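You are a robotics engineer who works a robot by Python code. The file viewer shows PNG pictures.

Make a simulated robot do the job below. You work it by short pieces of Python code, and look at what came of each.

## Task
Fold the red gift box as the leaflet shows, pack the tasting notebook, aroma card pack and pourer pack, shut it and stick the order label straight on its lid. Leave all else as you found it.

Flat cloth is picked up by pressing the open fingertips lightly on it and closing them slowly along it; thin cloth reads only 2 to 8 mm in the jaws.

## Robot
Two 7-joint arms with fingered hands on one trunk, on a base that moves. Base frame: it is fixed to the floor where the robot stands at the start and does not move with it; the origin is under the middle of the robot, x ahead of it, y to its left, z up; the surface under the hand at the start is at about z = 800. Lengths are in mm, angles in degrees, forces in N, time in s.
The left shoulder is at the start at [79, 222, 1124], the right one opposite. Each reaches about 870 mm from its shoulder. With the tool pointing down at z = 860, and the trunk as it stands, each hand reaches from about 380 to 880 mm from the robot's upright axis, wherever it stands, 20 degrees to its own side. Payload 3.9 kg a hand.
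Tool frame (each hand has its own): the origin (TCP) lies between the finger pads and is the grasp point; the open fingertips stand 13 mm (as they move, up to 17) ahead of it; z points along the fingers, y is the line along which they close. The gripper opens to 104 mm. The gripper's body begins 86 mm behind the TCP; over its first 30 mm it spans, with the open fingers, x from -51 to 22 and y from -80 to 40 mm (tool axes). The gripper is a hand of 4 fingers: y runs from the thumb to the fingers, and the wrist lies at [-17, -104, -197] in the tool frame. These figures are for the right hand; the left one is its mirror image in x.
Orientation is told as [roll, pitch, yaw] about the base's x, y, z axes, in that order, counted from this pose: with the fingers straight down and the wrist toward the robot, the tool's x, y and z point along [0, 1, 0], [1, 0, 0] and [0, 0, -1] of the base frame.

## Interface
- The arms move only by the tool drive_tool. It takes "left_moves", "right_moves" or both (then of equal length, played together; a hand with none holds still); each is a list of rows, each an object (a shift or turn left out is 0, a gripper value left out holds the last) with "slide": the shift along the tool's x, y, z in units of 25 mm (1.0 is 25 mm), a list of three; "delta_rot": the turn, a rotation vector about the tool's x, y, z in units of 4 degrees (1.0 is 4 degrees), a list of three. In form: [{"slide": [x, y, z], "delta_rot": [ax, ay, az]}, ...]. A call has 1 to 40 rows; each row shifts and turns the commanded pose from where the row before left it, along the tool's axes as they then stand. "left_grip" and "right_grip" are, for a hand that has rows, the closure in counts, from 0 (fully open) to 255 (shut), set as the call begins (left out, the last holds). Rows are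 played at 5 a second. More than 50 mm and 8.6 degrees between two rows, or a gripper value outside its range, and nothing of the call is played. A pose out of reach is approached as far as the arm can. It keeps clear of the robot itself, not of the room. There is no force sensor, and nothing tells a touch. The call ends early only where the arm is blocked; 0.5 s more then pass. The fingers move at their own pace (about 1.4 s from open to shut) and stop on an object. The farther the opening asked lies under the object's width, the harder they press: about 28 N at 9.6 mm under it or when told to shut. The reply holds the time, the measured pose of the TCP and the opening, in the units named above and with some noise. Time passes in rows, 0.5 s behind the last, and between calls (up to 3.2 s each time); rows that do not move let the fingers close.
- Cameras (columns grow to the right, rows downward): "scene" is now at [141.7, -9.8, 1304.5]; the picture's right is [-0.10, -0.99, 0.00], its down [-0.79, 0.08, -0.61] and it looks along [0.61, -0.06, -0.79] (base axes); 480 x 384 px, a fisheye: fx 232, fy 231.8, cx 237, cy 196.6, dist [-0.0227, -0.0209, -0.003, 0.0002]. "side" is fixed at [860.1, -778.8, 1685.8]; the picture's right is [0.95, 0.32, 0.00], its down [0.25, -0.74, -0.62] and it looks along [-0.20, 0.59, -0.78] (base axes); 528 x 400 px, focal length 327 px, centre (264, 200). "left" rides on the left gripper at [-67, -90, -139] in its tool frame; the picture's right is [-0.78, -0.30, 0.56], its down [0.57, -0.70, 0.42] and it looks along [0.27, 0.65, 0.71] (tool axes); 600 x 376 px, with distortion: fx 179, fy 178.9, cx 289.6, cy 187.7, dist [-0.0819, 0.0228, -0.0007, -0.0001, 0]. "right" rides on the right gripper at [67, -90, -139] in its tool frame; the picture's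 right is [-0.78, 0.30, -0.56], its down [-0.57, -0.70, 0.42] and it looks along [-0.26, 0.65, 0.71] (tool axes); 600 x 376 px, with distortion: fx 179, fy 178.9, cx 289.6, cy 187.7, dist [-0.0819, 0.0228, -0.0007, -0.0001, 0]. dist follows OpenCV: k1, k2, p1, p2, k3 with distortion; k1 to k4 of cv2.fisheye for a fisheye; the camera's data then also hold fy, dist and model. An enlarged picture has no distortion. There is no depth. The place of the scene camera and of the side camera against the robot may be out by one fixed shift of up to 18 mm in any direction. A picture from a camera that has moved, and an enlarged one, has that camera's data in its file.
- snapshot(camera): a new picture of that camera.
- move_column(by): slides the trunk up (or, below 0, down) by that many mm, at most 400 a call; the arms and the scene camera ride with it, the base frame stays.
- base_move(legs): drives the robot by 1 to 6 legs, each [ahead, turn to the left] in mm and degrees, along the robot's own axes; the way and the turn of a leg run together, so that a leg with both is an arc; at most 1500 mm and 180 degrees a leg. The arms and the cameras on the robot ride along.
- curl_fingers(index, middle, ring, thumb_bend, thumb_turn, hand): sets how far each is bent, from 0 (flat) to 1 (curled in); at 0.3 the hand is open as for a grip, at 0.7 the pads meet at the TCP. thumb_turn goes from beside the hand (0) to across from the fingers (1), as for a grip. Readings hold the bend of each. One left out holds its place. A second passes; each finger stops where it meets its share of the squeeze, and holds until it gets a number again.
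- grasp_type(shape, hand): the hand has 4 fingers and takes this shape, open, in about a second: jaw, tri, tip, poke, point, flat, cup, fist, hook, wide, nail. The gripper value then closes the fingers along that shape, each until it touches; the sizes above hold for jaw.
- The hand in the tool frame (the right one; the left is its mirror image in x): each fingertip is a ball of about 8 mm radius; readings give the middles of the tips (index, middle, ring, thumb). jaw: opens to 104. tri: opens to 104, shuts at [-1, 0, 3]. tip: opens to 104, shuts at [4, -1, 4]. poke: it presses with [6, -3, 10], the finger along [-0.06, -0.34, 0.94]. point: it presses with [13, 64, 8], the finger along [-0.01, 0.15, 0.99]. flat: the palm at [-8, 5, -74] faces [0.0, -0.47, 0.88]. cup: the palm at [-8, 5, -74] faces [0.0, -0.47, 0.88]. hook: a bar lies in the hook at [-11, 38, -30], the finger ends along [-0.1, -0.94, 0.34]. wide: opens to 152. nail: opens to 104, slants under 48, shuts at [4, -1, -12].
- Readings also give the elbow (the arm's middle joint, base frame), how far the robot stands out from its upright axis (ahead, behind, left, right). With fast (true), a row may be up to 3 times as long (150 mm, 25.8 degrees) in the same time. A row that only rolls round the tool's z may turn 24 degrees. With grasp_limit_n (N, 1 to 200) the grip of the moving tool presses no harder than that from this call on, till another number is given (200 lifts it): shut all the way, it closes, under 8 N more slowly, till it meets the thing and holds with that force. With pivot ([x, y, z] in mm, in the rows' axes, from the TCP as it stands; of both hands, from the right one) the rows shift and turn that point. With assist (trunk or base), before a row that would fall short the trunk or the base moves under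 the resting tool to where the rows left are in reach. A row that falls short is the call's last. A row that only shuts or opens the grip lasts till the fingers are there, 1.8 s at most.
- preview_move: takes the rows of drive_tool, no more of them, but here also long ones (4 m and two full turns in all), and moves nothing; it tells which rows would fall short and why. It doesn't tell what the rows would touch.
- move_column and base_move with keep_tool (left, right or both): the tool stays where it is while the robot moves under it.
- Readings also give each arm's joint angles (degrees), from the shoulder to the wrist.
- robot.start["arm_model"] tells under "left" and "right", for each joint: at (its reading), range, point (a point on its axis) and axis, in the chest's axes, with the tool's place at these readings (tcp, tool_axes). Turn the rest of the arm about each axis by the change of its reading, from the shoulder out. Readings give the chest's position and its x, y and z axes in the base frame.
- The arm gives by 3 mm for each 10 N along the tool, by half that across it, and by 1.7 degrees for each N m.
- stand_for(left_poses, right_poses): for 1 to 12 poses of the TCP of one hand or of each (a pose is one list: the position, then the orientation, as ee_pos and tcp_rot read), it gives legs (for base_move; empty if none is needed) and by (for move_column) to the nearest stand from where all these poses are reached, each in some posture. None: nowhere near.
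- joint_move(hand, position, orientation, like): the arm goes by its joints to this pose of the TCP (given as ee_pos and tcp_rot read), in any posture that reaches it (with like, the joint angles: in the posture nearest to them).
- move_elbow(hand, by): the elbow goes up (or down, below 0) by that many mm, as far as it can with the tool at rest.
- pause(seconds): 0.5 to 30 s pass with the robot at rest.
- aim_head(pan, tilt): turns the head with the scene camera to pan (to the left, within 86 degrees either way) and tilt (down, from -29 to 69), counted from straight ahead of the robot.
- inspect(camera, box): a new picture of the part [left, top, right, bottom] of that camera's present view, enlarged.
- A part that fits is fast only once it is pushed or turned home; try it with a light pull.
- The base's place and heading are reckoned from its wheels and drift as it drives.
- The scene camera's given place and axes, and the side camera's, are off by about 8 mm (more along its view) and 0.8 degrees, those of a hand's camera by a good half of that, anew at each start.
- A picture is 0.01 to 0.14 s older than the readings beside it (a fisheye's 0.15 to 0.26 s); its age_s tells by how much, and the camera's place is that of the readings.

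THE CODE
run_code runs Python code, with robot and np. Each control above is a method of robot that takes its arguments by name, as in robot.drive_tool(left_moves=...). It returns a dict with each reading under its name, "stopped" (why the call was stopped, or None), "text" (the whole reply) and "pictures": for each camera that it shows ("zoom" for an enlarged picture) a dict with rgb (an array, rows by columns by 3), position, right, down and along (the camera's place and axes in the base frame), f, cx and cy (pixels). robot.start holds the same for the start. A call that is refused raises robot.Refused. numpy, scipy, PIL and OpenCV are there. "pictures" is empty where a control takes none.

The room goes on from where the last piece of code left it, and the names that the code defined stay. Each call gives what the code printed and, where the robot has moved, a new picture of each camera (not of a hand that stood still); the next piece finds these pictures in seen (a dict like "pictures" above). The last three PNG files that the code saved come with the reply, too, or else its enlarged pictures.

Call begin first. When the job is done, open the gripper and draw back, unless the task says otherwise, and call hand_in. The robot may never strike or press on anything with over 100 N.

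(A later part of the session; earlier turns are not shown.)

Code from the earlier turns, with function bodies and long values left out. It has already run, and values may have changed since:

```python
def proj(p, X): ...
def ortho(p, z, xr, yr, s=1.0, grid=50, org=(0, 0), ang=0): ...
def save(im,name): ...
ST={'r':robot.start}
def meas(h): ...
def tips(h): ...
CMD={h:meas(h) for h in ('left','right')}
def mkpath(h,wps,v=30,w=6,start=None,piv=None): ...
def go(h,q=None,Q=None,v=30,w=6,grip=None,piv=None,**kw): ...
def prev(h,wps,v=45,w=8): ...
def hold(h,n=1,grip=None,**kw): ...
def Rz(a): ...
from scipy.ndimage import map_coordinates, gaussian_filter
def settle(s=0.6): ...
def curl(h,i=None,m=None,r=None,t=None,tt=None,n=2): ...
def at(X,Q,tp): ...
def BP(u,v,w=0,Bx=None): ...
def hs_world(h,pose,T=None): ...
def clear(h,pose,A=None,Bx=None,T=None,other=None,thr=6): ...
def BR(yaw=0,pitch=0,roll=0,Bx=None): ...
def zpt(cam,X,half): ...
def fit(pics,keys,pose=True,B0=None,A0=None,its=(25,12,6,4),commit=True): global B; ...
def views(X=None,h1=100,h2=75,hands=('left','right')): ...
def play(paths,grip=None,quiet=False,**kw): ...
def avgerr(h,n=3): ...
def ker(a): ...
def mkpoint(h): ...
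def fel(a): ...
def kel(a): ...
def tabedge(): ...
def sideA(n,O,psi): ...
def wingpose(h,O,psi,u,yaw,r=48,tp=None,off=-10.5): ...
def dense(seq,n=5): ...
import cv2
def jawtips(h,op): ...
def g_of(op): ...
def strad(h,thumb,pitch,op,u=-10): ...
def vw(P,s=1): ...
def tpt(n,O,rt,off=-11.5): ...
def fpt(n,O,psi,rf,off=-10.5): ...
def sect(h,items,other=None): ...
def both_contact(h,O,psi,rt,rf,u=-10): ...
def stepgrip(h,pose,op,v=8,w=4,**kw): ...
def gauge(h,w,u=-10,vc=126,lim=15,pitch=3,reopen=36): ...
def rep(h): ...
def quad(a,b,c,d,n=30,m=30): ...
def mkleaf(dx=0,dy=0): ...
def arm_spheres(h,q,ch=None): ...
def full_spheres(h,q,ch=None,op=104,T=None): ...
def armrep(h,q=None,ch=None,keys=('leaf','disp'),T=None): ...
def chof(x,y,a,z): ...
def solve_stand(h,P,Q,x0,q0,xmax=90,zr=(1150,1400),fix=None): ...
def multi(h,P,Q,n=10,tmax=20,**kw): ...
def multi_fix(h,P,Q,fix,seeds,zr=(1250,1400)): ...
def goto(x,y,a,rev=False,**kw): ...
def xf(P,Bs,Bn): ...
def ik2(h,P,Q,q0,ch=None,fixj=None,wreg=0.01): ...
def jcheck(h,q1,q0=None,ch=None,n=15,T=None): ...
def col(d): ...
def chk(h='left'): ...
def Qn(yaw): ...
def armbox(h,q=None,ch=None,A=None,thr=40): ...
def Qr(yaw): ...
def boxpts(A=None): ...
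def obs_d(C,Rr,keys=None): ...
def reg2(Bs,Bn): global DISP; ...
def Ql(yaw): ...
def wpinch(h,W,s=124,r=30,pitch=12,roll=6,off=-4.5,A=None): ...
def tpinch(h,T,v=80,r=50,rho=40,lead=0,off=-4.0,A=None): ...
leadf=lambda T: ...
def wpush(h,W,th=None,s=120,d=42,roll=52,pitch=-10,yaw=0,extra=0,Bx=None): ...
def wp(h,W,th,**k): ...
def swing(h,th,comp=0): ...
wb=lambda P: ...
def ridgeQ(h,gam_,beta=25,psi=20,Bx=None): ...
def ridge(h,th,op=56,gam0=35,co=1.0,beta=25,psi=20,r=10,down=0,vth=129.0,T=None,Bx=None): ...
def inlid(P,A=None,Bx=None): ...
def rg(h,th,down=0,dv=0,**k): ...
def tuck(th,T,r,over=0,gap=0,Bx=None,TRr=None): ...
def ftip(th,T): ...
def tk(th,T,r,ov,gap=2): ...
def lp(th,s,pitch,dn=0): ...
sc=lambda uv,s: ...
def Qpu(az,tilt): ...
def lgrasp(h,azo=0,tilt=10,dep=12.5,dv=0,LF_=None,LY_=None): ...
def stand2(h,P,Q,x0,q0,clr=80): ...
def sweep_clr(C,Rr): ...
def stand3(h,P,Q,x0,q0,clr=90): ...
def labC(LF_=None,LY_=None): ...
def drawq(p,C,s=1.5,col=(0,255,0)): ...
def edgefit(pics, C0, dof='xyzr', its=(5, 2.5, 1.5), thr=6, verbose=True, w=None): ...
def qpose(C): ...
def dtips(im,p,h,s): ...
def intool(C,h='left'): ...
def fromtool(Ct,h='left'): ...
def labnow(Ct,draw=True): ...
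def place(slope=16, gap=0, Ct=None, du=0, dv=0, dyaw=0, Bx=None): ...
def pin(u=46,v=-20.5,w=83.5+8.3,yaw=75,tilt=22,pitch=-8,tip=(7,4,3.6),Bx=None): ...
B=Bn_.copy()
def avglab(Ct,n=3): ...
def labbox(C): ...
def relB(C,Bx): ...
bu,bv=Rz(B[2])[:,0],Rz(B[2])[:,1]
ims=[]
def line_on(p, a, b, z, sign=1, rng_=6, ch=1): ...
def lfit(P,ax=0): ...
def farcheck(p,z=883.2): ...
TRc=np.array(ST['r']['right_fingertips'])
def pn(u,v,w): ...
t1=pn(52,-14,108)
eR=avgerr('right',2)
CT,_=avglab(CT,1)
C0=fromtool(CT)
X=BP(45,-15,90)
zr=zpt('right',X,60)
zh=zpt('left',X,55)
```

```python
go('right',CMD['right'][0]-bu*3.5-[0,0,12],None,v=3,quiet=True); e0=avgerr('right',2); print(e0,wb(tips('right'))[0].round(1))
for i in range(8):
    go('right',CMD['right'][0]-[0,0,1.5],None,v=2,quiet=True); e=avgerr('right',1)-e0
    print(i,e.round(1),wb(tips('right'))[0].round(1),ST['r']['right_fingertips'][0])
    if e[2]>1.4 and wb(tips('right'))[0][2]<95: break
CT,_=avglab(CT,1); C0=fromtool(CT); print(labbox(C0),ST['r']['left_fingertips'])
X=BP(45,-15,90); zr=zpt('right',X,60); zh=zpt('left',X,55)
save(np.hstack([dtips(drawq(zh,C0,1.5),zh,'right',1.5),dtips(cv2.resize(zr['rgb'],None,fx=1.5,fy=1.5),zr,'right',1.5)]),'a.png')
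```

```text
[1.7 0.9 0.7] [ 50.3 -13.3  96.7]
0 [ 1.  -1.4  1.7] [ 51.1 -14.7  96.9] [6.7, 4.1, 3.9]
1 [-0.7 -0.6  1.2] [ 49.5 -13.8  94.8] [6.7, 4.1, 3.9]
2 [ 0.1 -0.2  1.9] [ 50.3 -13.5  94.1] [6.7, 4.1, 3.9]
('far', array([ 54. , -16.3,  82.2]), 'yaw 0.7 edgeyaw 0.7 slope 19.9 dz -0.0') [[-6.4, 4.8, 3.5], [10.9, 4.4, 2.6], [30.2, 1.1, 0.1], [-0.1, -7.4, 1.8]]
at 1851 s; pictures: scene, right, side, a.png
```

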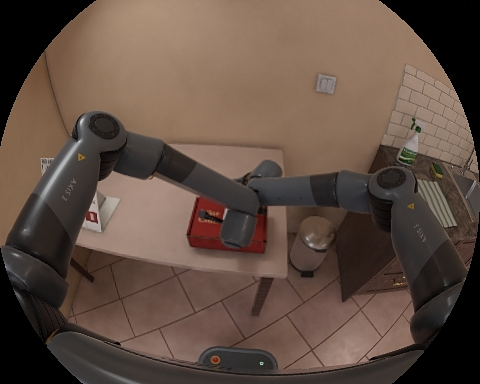

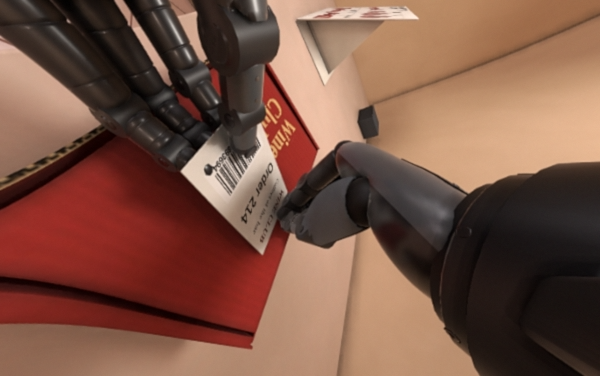

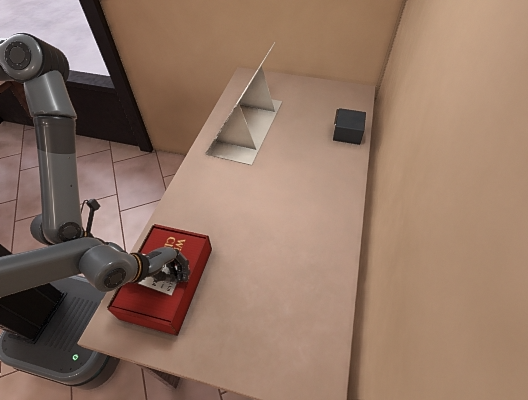

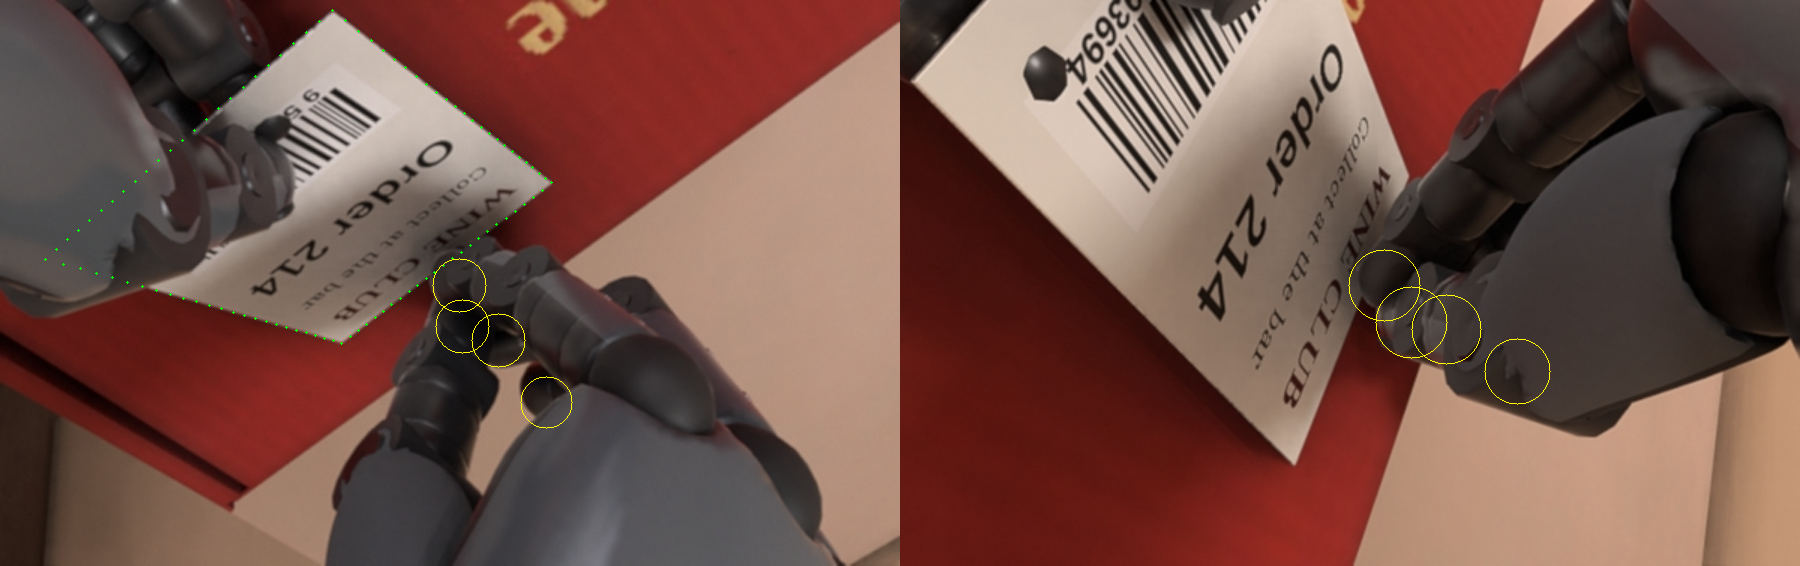

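```python
go('right',CMD['right'][0]-bu*1.0,None,v=2,quiet=True)
for i in range(4):
    go('right',CMD['right'][0]-[0,0,1.5],None,v=2,quiet=True); e=avgerr('right',1)-e0
    print(i,e.round(1),wb(tips('right'))[0].round(1),ST['r']['right_fingertips'][0])
    if e[2]>3.0: break
CT,_=avglab(CT,1); C0=fromtool(CT); print(labbox(C0),ST['r']['left_fingertips'])
X=BP(45,-15,90); zr=zpt('right',X,45); zh=zpt('left',X,40)
save(np.hstack([drawq(zh,C0,1.5),cv2.resize(zr['rgb'],None,fx=1.5,fy=1.5)]),'a.png')
```

```text
0 [ 0.2 -1.1  2.1] [ 49.4 -14.4  92.7] [6.7, 4.1, 3.9]
1 [-0.1  0.3  4.2] [ 49.2 -13.   93.3] [6.7, 4.1, 3.9]
('far', array([ 52.7, -16.5,  81.2]), 'yaw 0.5 edgeyaw 0.5 slope 20.3 dz -0.1') [[-6.4, 4.8, 3.5], [11.6, 4.5, 3.4], [28.9, 1.2, 0.5], [-0.1, -8.1, 2.6]]
at 1853 s; pictures: scene, side, a.png
```

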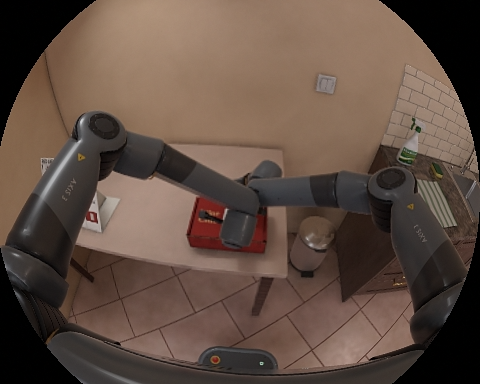

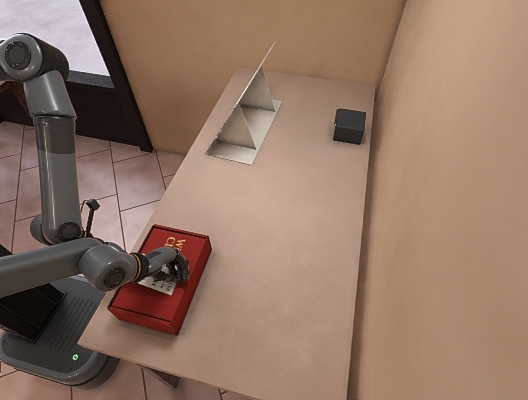

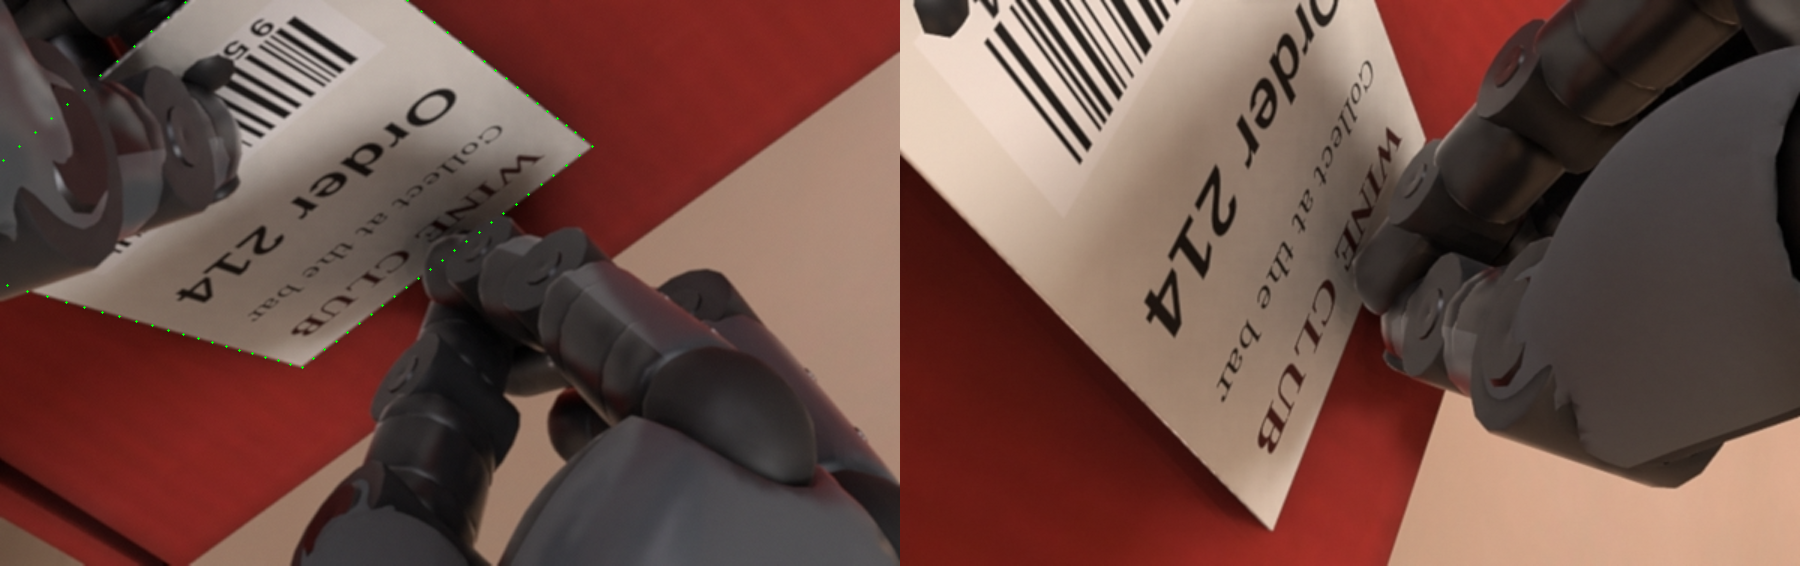

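```python
hold('left',5,g_of(12)); print(ST['r']['left_fingertips'])
CT,_=avglab(CT,1); C0=fromtool(CT); print(labbox(C0))
print(clear('left',meas('left'),thr=15))
pL=CMD['left'][0].copy(); pR=CMD['right'][0].copy()
play({'left':mkpath('left',[(pL-bu*32+[0,0,1],None)],v=2.5),'right':mkpath('right',[(pR-[0,0,4.0],None)],v=0.33)})
print(avgerr('right',1)-e0,wb(tips('right'))[0].round(1))
X=BP(10,-15,85); zr=zpt('right',X,95); zh=zpt('left',X,75)
save(np.hstack([cv2.resize(zh['rgb'],None,fx=1.5,fy=1.5),cv2.resize(zr['rgb'],None,fx=1.5,fy=1.5)]),'a.png')
```

```text
[[-7.8, 13.9, 3.8], [11.2, 11.7, 4.2], [31.4, 14.2, -0.3], [-0.2, -15.2, 2.6]]
('far', array([ 52.8, -15.3,  82. ]), 'yaw 0.4 edgeyaw 0.4 slope 16.9 dz -0.1')
['F:ring2 1', 'lid:ring2 2', 'T:ring2 3']
left pos [ 414.4 -507.7  918.5] rpy [-15.2  66.4 168.6] err [-0.5  1.7 -0.6] rot err [ 0.  -0.4  0.2]
right pos [ 542.3 -499.4  898.5] rpy [-22.3   3.5  90.9] err [1.2 0.3 6.1] rot err [ 0.5 -0.3 -0.1]
[-0.5 -0.5  5.4] [ 48.6 -14.5  90.4]
at 1859 s; pictures: scene, left, side, a.png
```

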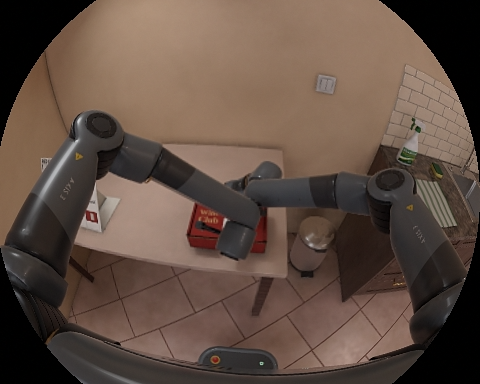

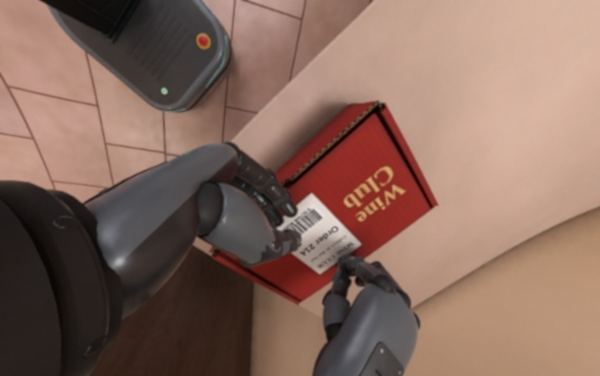

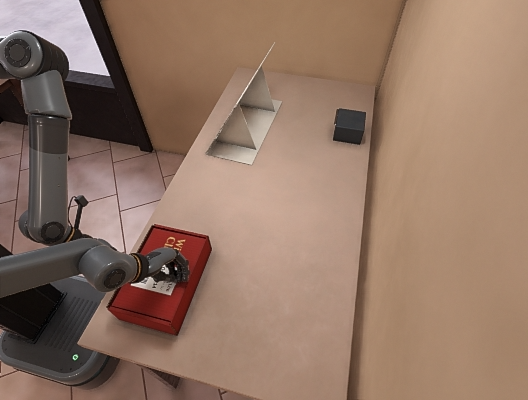

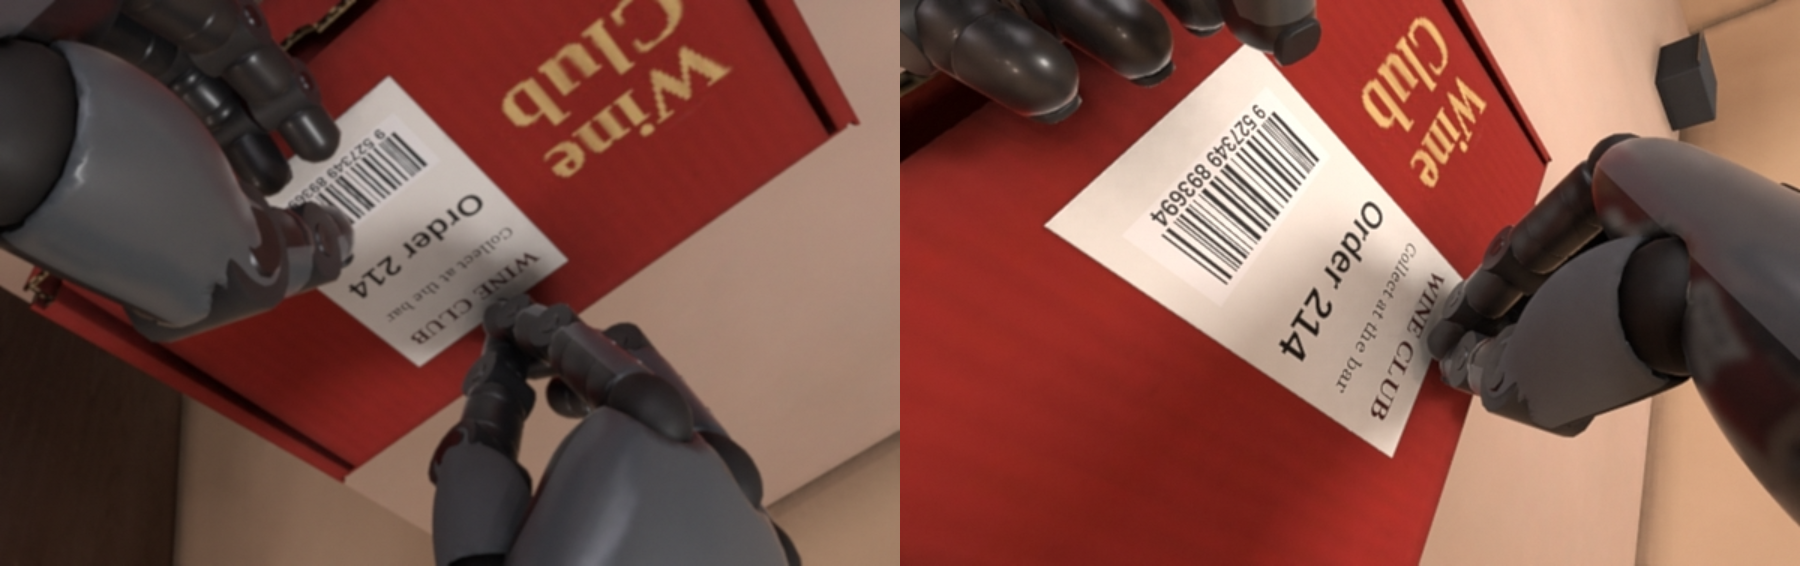

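```python
wl=[(CMD['left'][0]-bu*15+[0,0,45],None),(CMD['left'][0]+bu*20+bv*230+[0,0,70],None)]
r_=prev('left',wl)
if 'every row' in r_['text']: play({'left':mkpath('left',wl,v=15)})
print(armrep('left'))
go('right',CMD['right'][0]+[0,0,20],None,v=4,quiet=True)
go('right',CMD['right'][0]+bu*70+[0,0,40],None,v=15,quiet=True)
CL=np.array([BP(-57,17,80.3),BP(-57,-58,80.3),BP(56,-58,81.8),BP(56,17,81.8)])
def labreport():
    V=views(BP(0,0,60),60,42,hands=()); out=[]
    for p in V:
        Bx,_=fit([p],[],commit=False); C=edgefit([p],CL,'xyr',its=(8,3,1.5),verbose=False)
        Cb=(C-[Bx[0],Bx[1],801.5])@Rz(Bx[2]); d=Cb[2]+Cb[3]-Cb[0]-Cb[1]; print('  centre',Cb.mean(0).round(1),'yaw %.1f'%np.degrees(np.arctan2(d[1],d[0])))
        out.append(ortho(p,882.5,(-110,110),(-150,150),2.8,0,Bx[:2],Bx[2]))
    save(np.hstack(out),'a.png')
labreport()
```

```text
every row is in reach
left fingertips at the last pose, as now bent (base frame): [[408.0, -268.0, 975.0], [409.0, -287.0, 973.0], [406.0, -307.0, 973.0], [419.0, -278.0, 1002.0]]
left pos [ 412.4 -276.2  989.1] rpy [-15.1  66.4 168.7] err [ 1.7  2.4 -0. ] rot err [-0.  -0.4  0.2]
{'leaf': ('index3', 274), 'disp': ('index3', 645), 'box': ('ring2', 90), 'lwall': ('elb', 776), 'bwall': ('thumb2', 577)}
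B [487.0, -487.2, 6.0] {} n [120] med 0.38
  centre [ -3.1 -21.9  81. ] yaw 0.0
B [486.9, -486.8, 6.1] {} n [174] med 0.18
  centre [ -4.7 -21.5  81. ] yaw -0.3
at 1866 s; pictures: scene, right, left, side, a.png
```

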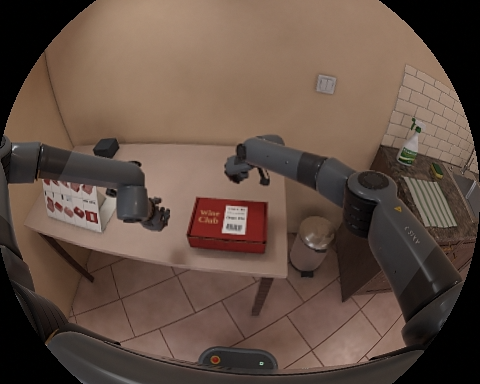

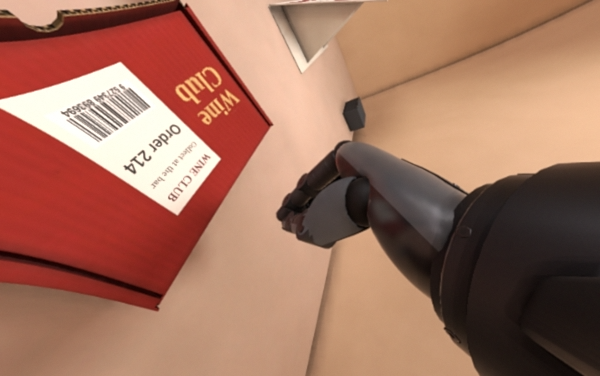

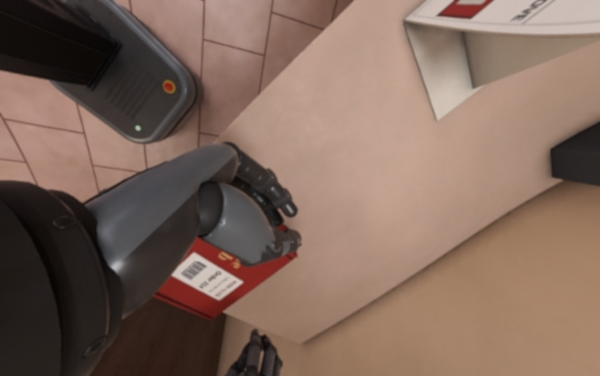

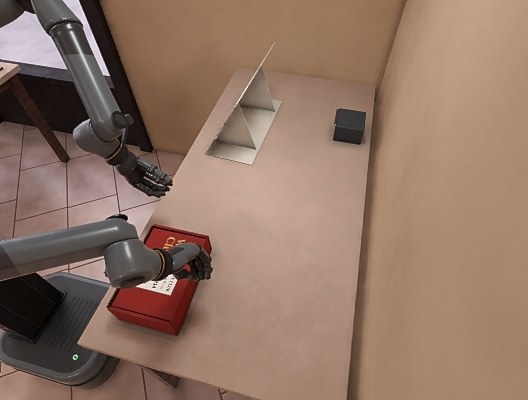

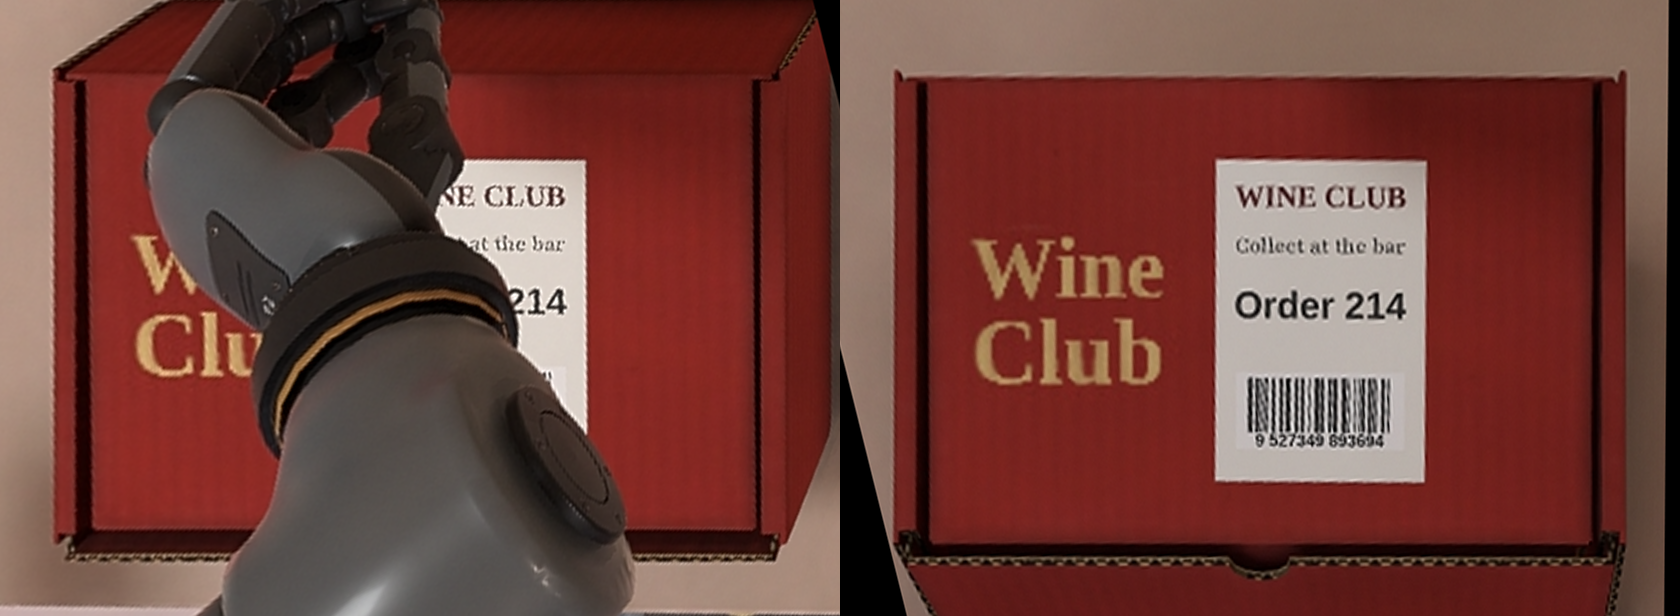

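```python
TRc=np.array(ST['r']['right_fingertips'])
def pn(u,v,w): 
    p,Q=pin(u,v,w,yaw=70,tilt=12,pitch=4,tip=TRc[0]); return p-np.array([1.5,0.5,1.0]),Q
uc,vc=-1.5,-15.0   # label centre in the right hand's reckoning
grid=[(0,0),(40,22),(40,-22),(0,-24),(-40,-22),(-42,0),(-40,22),(0,24),(0,0)]
prev('right',[pn(uc+a,vc+b,100) for a,b in grid])
go('right',*pn(uc,vc,125),v=15,quiet=True)
for a,b in grid:
    w0=89.7-(55-a)*0.018
    play({'right':mkpath('right',[pn(uc+a,vc+b,w0+9)],v=15)},quiet=True); ea=meas('right')[0]-CMD['right'][0]
    go('right',*pn(uc+a,vc+b,w0-5),v=3,quiet=True); settle(1.5)
    print((a,b),(meas('right')[0]-CMD['right'][0]-ea).round(1),wb(tips('right'))[:2,2].round(1))
    go('right',*pn(uc+a,vc+b,w0+9),v=6,quiet=True)
go('right',*pn(150,-150,170),v=15,quiet=True)
labreport()
```

```text
every row is in reach
right fingertips at the last pose, as now bent (base frame): [[488.0, -504.0, 901.0], [505.0, -509.0, 906.0], [523.0, -512.0, 912.0], [495.0, -510.0, 906.0]]
(0, 0) [-0.3 -0.2  4.9] [89.3 92.8]
(40, 22) [ 0.2 -2.3  6.2] [91.  94.8]
(40, -22) [0.  0.7 6. ] [91.8 95.6]
(0, -24) [0.2 0.5 7. ] [90.  93.1]
(-40, -22) [0.4 0.9 4.8] [88.7 90.6]
(-42, 0) [-0.2  0.5  4.3] [89.7 90.8]
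(-40, 22) [-0.2  0.8  4.4] [89.9 91. ]
(0, 24) [1.3 0.4 2.4] [89.  90.6]
(0, 0) [2.  2.3 4. ] [90.  91.7]
B [487.3, -487.0, 6.0] {} n [128] med 0.45
  centre [ -3.1 -21.7  81. ] yaw 0.0
B [485.5, -487.7, 6.0] {} n [173] med 0.21
  centre [ -4.5 -21.5  81. ] yaw -0.3
at 1915 s; pictures: scene, right, side, a.png
```

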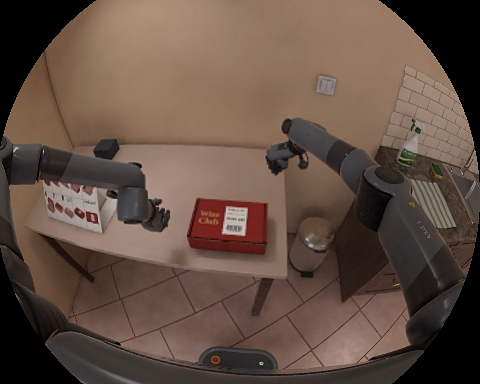

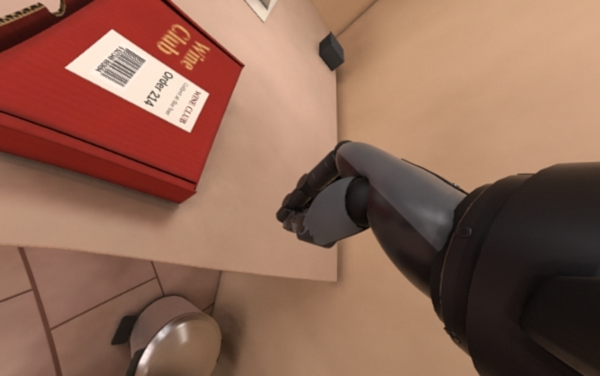

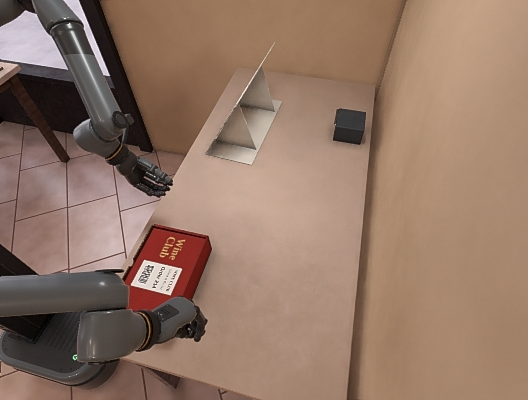

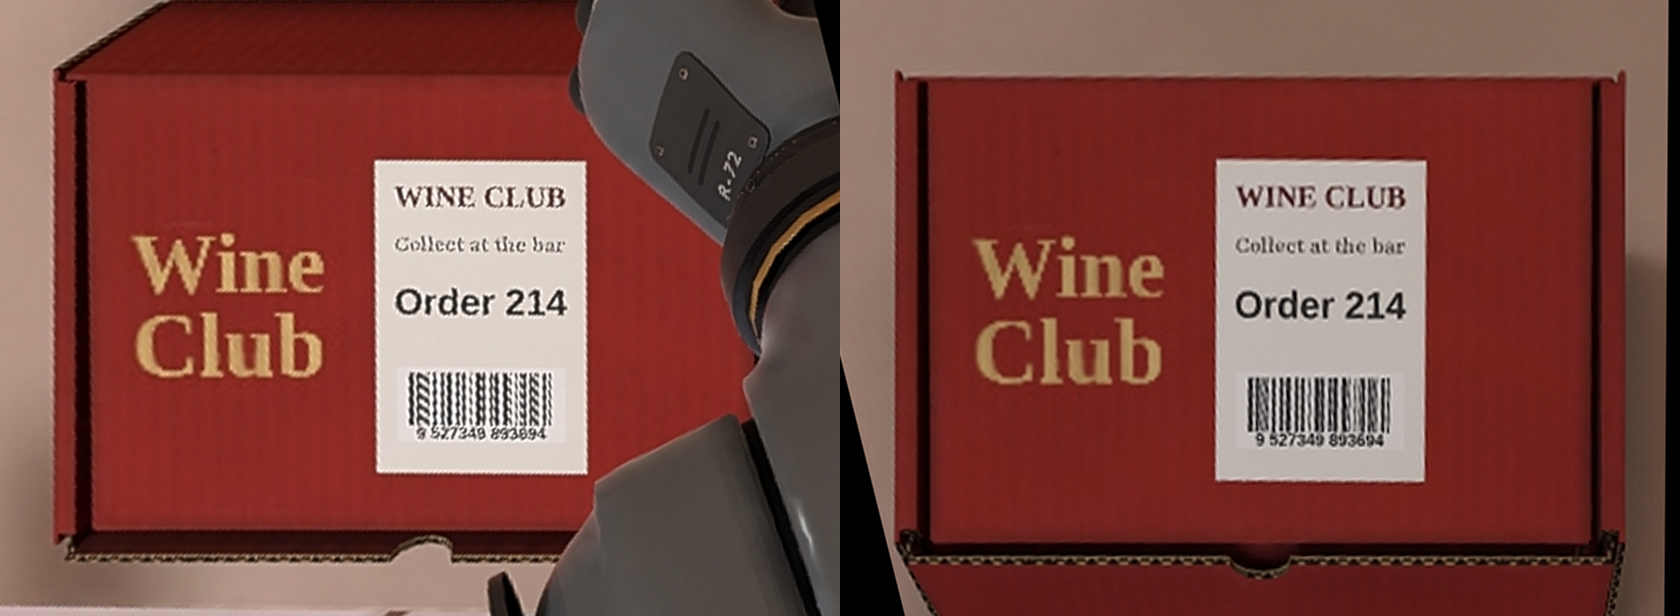

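```python
wr=[(np.array([560,-700,1000.]),BR(35,-10)),(np.array([440,-760,1000.]),BR(0,-15))]; r_=prev('right',wr)
if 'every row' in r_['text']: play({'right':mkpath('right',wr,v=20)})
zs=[zpt('side',BP(-40,-100,70),35),zpt('side',BP(-40,100,70),35),zpt('right',BP(-83,-120,60),45),zpt('scene',BP(-60,0,70),42)]
save(np.vstack([np.hstack([cv2.resize(p['rgb'],(800,600),interpolation=cv2.INTER_CUBIC) for p in zs[:2]]),np.hstack([cv2.resize(zs[2]['rgb'],(955,600),interpolation=cv2.INTER_CUBIC),cv2.resize(zs[3]['rgb'],(645,600),interpolation=cv2.INTER_CUBIC)])]),'a.png')
V=views(BP(0,0,60),60,42,hands=()); fit(V,['F','K'],commit=False)
```

```text
every row is in reach
right fingertips at the last pose, as now bent (base frame): [[444.0, -751.0, 999.0], [447.0, -769.0, 999.0], [448.0, -788.0, 1002.0], [441.0, -761.0, 1002.0]]
right pos [ 439.  -759.2 1000.4] rpy [  0.3 -15.1   5.7] err [-1.   0.8  0.4] rot err [ 0.3 -0.1 -0.2]
B [487.8, -487.0, 6.0] {'F': (86.5, 0.2), 'K': (90.8, 0.1)} n [183, 174] med 0.23
at 1920 s; pictures: scene, right, side, a.png
```

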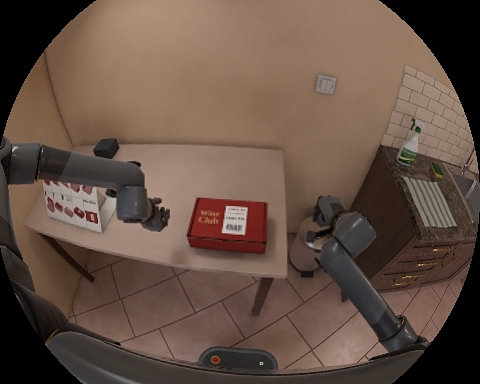

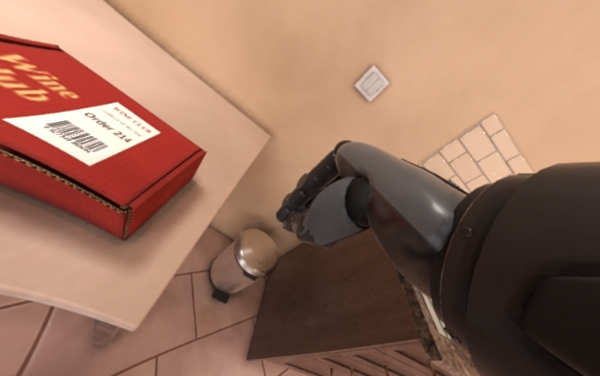

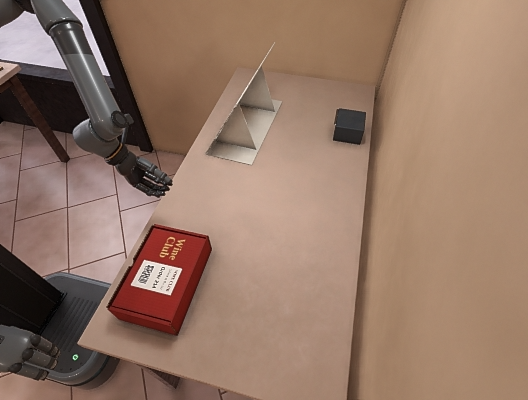

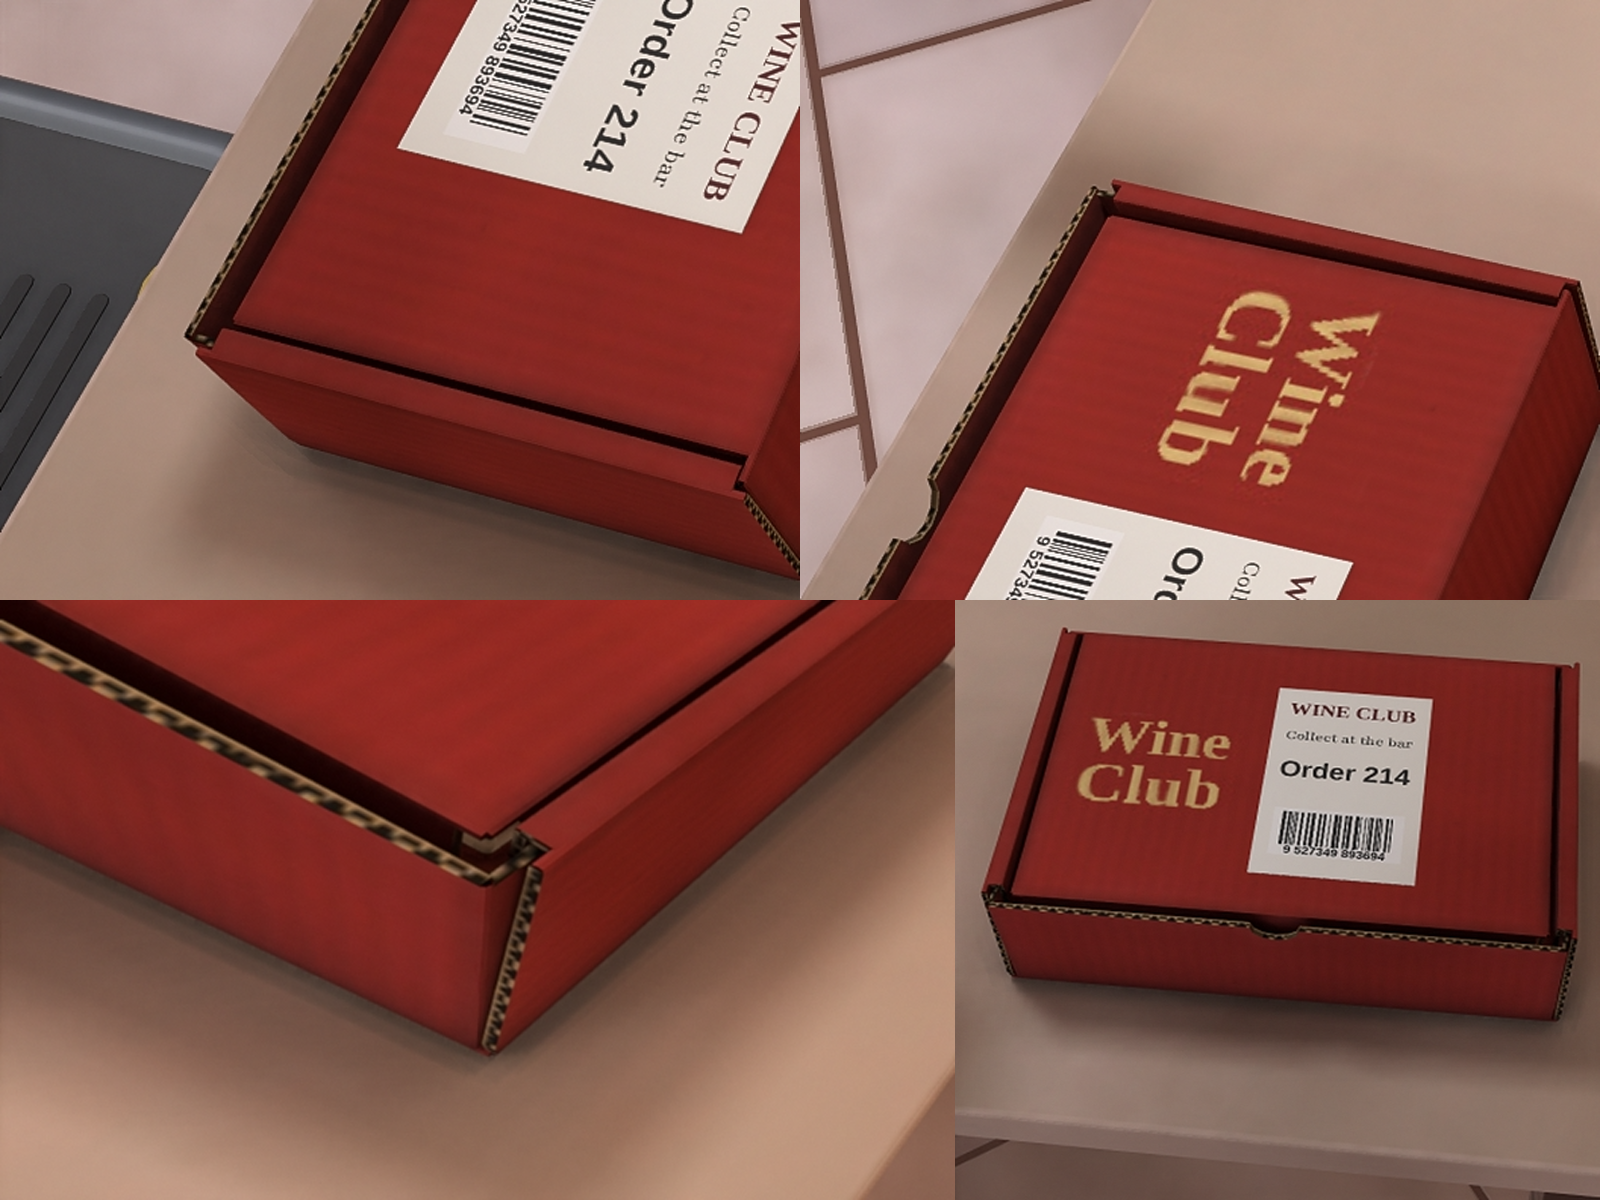

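```python
hold('right',6,g_of(56),grasp_limit_n=14); settle(0.6); TR=np.array(ST['r']['right_fingertips']); print(TR,ST['r']['right_bend'])
Qw=BR(0,-15)
def fw(u,w): return at(BP(u,-76,w),Qw,TR[3]),Qw
t1=fw(-102,70.5); print(wb(t1[0]+TR@Qw.T).round(1),clear('right',t1,{'F':86.5},thr=8))
wr=[(t1[0]+[30,-30,90],Qw),(t1[0]+[0,0,12],Qw)]; r_=prev('right',wr+[t1])
if 'every row' in r_['text']:
    play({'right':mkpath('right',wr,v=15)}); eR=avgerr('right',2); print(eR,wb(tips('right')).round(1))
```

```text
[[  8.7  34.8   4.5]
 [-11.   36.5   3.7]
 [-33.   36.2   1.1]
 [  0.2 -36.    3.2]] [0.49, 0.48, 0.49, 0.51, 1.0]
[[ -33.3  -67.5   87.6]
 [ -31.8  -87.2   88.8]
 [ -32.8 -109.2   91.2]
 [-102.   -76.    70.5]] ['F:thumb2 4', 'lid:index3 -1']
every row is in reach
right fingertips at the last pose, as now bent (base frame): [[463.0, -555.0, 892.0], [466.0, -576.0, 892.0], [467.0, -598.0, 895.0], [395.0, -572.0, 874.0]]
right pos [ 429.1 -566.6  895.2] rpy [  0.2 -15.2   5.9] err [ 1.2  3.5 -1.2] rot err [ 0.2 -0.2 -0.1]
[ 1.   2.6 -0.7] [[ -32.4  -65.8   99.1]
 [ -31.   -85.5  100.3]
 [ -32.  -107.5  102.6]
 [-101.8  -74.5   82.2]]
at 1927 s; pictures: scene, right, side
```

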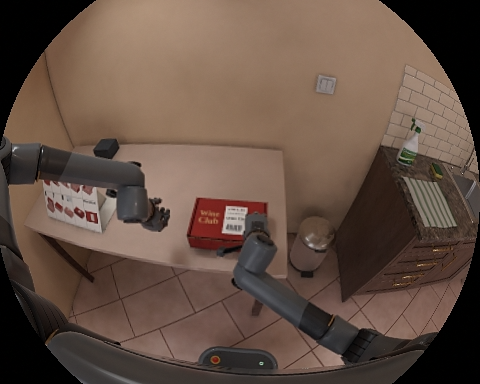

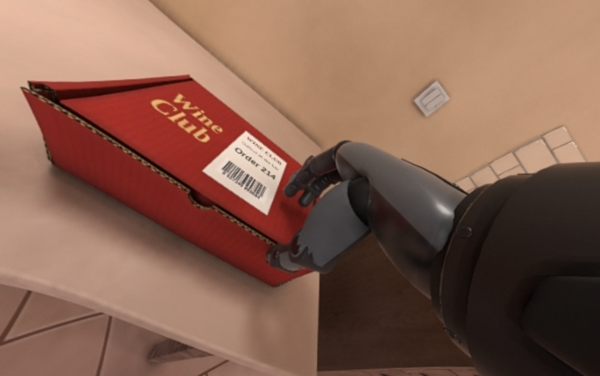

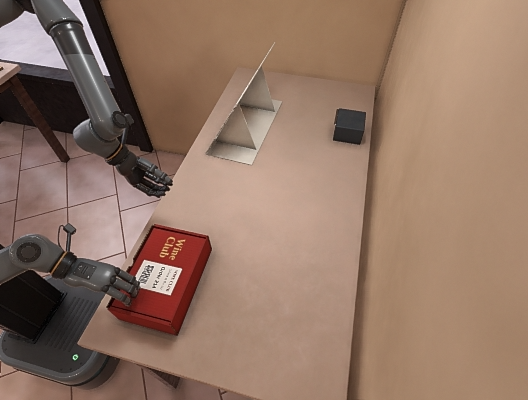

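```python
go('right',CMD['right'][0]-[0,0,17]-bv*3,None,v=4,quiet=True); print(avgerr('right',1)-eR,wb(tips('right')).round(1))
for tb_ in (0.55,0.59):
    curl('right',t=tb_,n=1); print(wb(tips('right'))[[0,3]].round(1))
settle(4)
V=views(BP(0,0,60),60,42,hands=()); fit(V,['F','K'],commit=False)
zs=[zpt('side',BP(-40,100,70),35),zpt('right',BP(-83,110,60),50)]
save(np.hstack([cv2.resize(zs[0]['rgb'],(800,600),interpolation=cv2.INTER_CUBIC),cv2.resize(zs[1]['rgb'],(955,600),interpolation=cv2.INTER_CUBIC)]),'a.png')
```

```text
[-0.2 -0.2  4.8] [[ -32.3  -68.2   87.2]
 [ -31.8  -87.7   88.5]
 [ -31.9 -110.    90.7]
 [-101.5  -76.9   69.5]]
right [0.49, 0.46, 0.49, 0.54, 1.0] [[8.7, 34.8, 4.5], [-11.5, 37.9, 4.4], [-33.0, 36.2, 1.1], [1.6, -26.1, 3.0]]
[[-32.8 -68.2  86.9]
 [-91.8 -75.3  71.7]]
right [0.49, 0.46, 0.49, 0.53, 0.99] [[8.7, 34.8, 4.5], [-10.5, 38.9, 4.4], [-33.0, 36.2, 1.1], [2.0, -24.9, 3.4]]
[[-32.7 -69.5  87.4]
 [-90.4 -76.1  72.2]]
B [490.0, -486.8, 6.1] {'F': (91.6, 0.2), 'K': (90.6, 0.1)} n [219, 143] med 0.33
at 1935 s; pictures: scene, right, side, a.png
```

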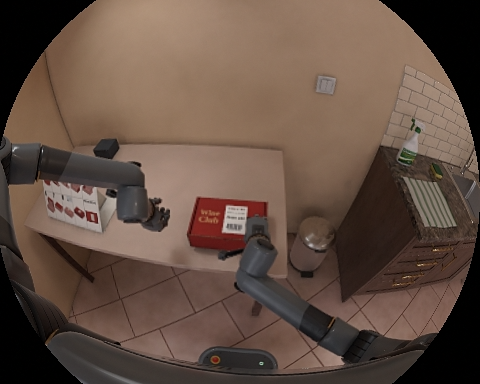

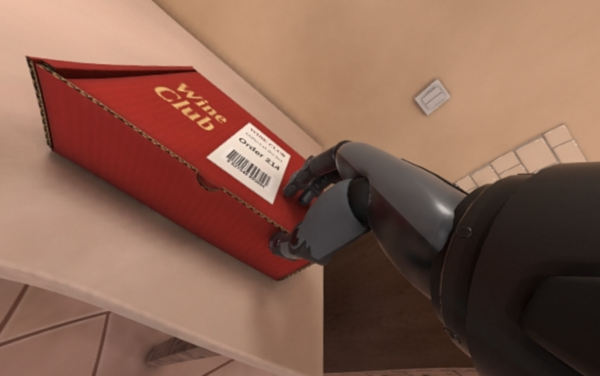

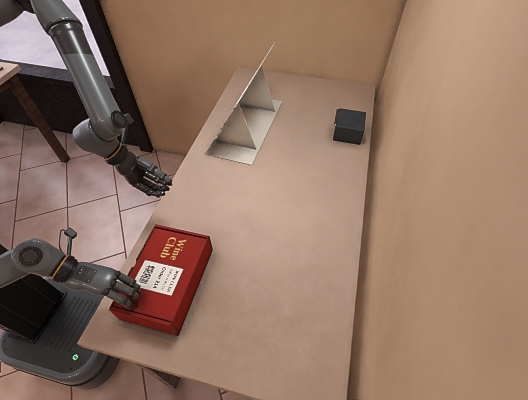

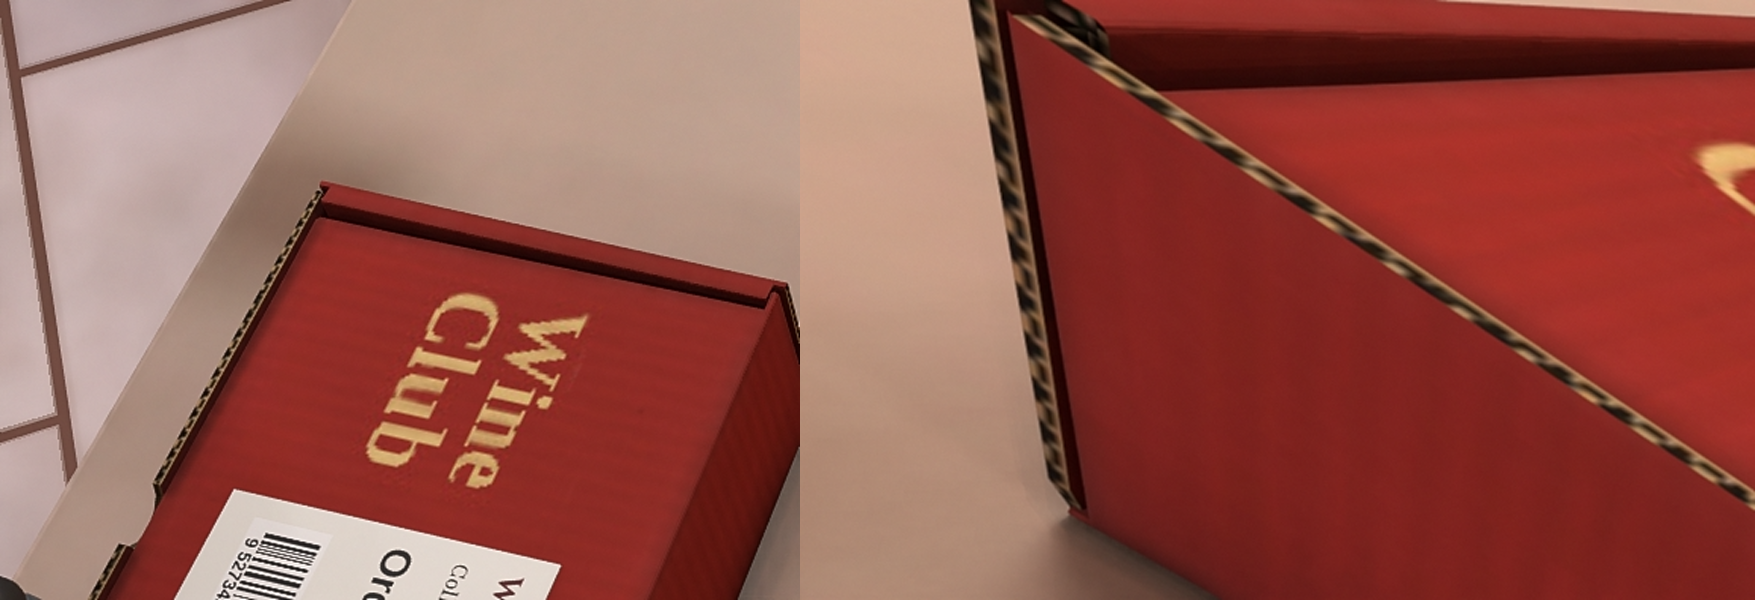

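```python
curl('right',t=0.45,n=1)
go('right',CMD['right'][0]+[0,0,45],None,v=6,quiet=True); settle(10)
V=views(BP(0,0,60),60,42,hands=()); b_,a_=fit(V,['F','K'])
zs=[zpt('side',BP(-40,100,70),35),zpt('right',BP(-83,110,60),50)]
save(np.hstack([cv2.resize(zs[0]['rgb'],(800,600),interpolation=cv2.INTER_CUBIC),cv2.resize(zs[1]['rgb'],(955,600),interpolation=cv2.INTER_CUBIC)]),'a.png')
```

```text
right [0.49, 0.46, 0.49, 0.45, 0.99] [[8.7, 34.8, 4.5], [-11.3, 38.7, 3.5], [-33.0, 36.2, 1.1], [0.6, -36.5, 4.3]]
B [489.9, -486.8, 6.0] {'F': (91.4, 0.2), 'K': (90.5, 0.1)} n [212, 129] med 0.30
at 1949 s; pictures: scene, right, side, a.png
```

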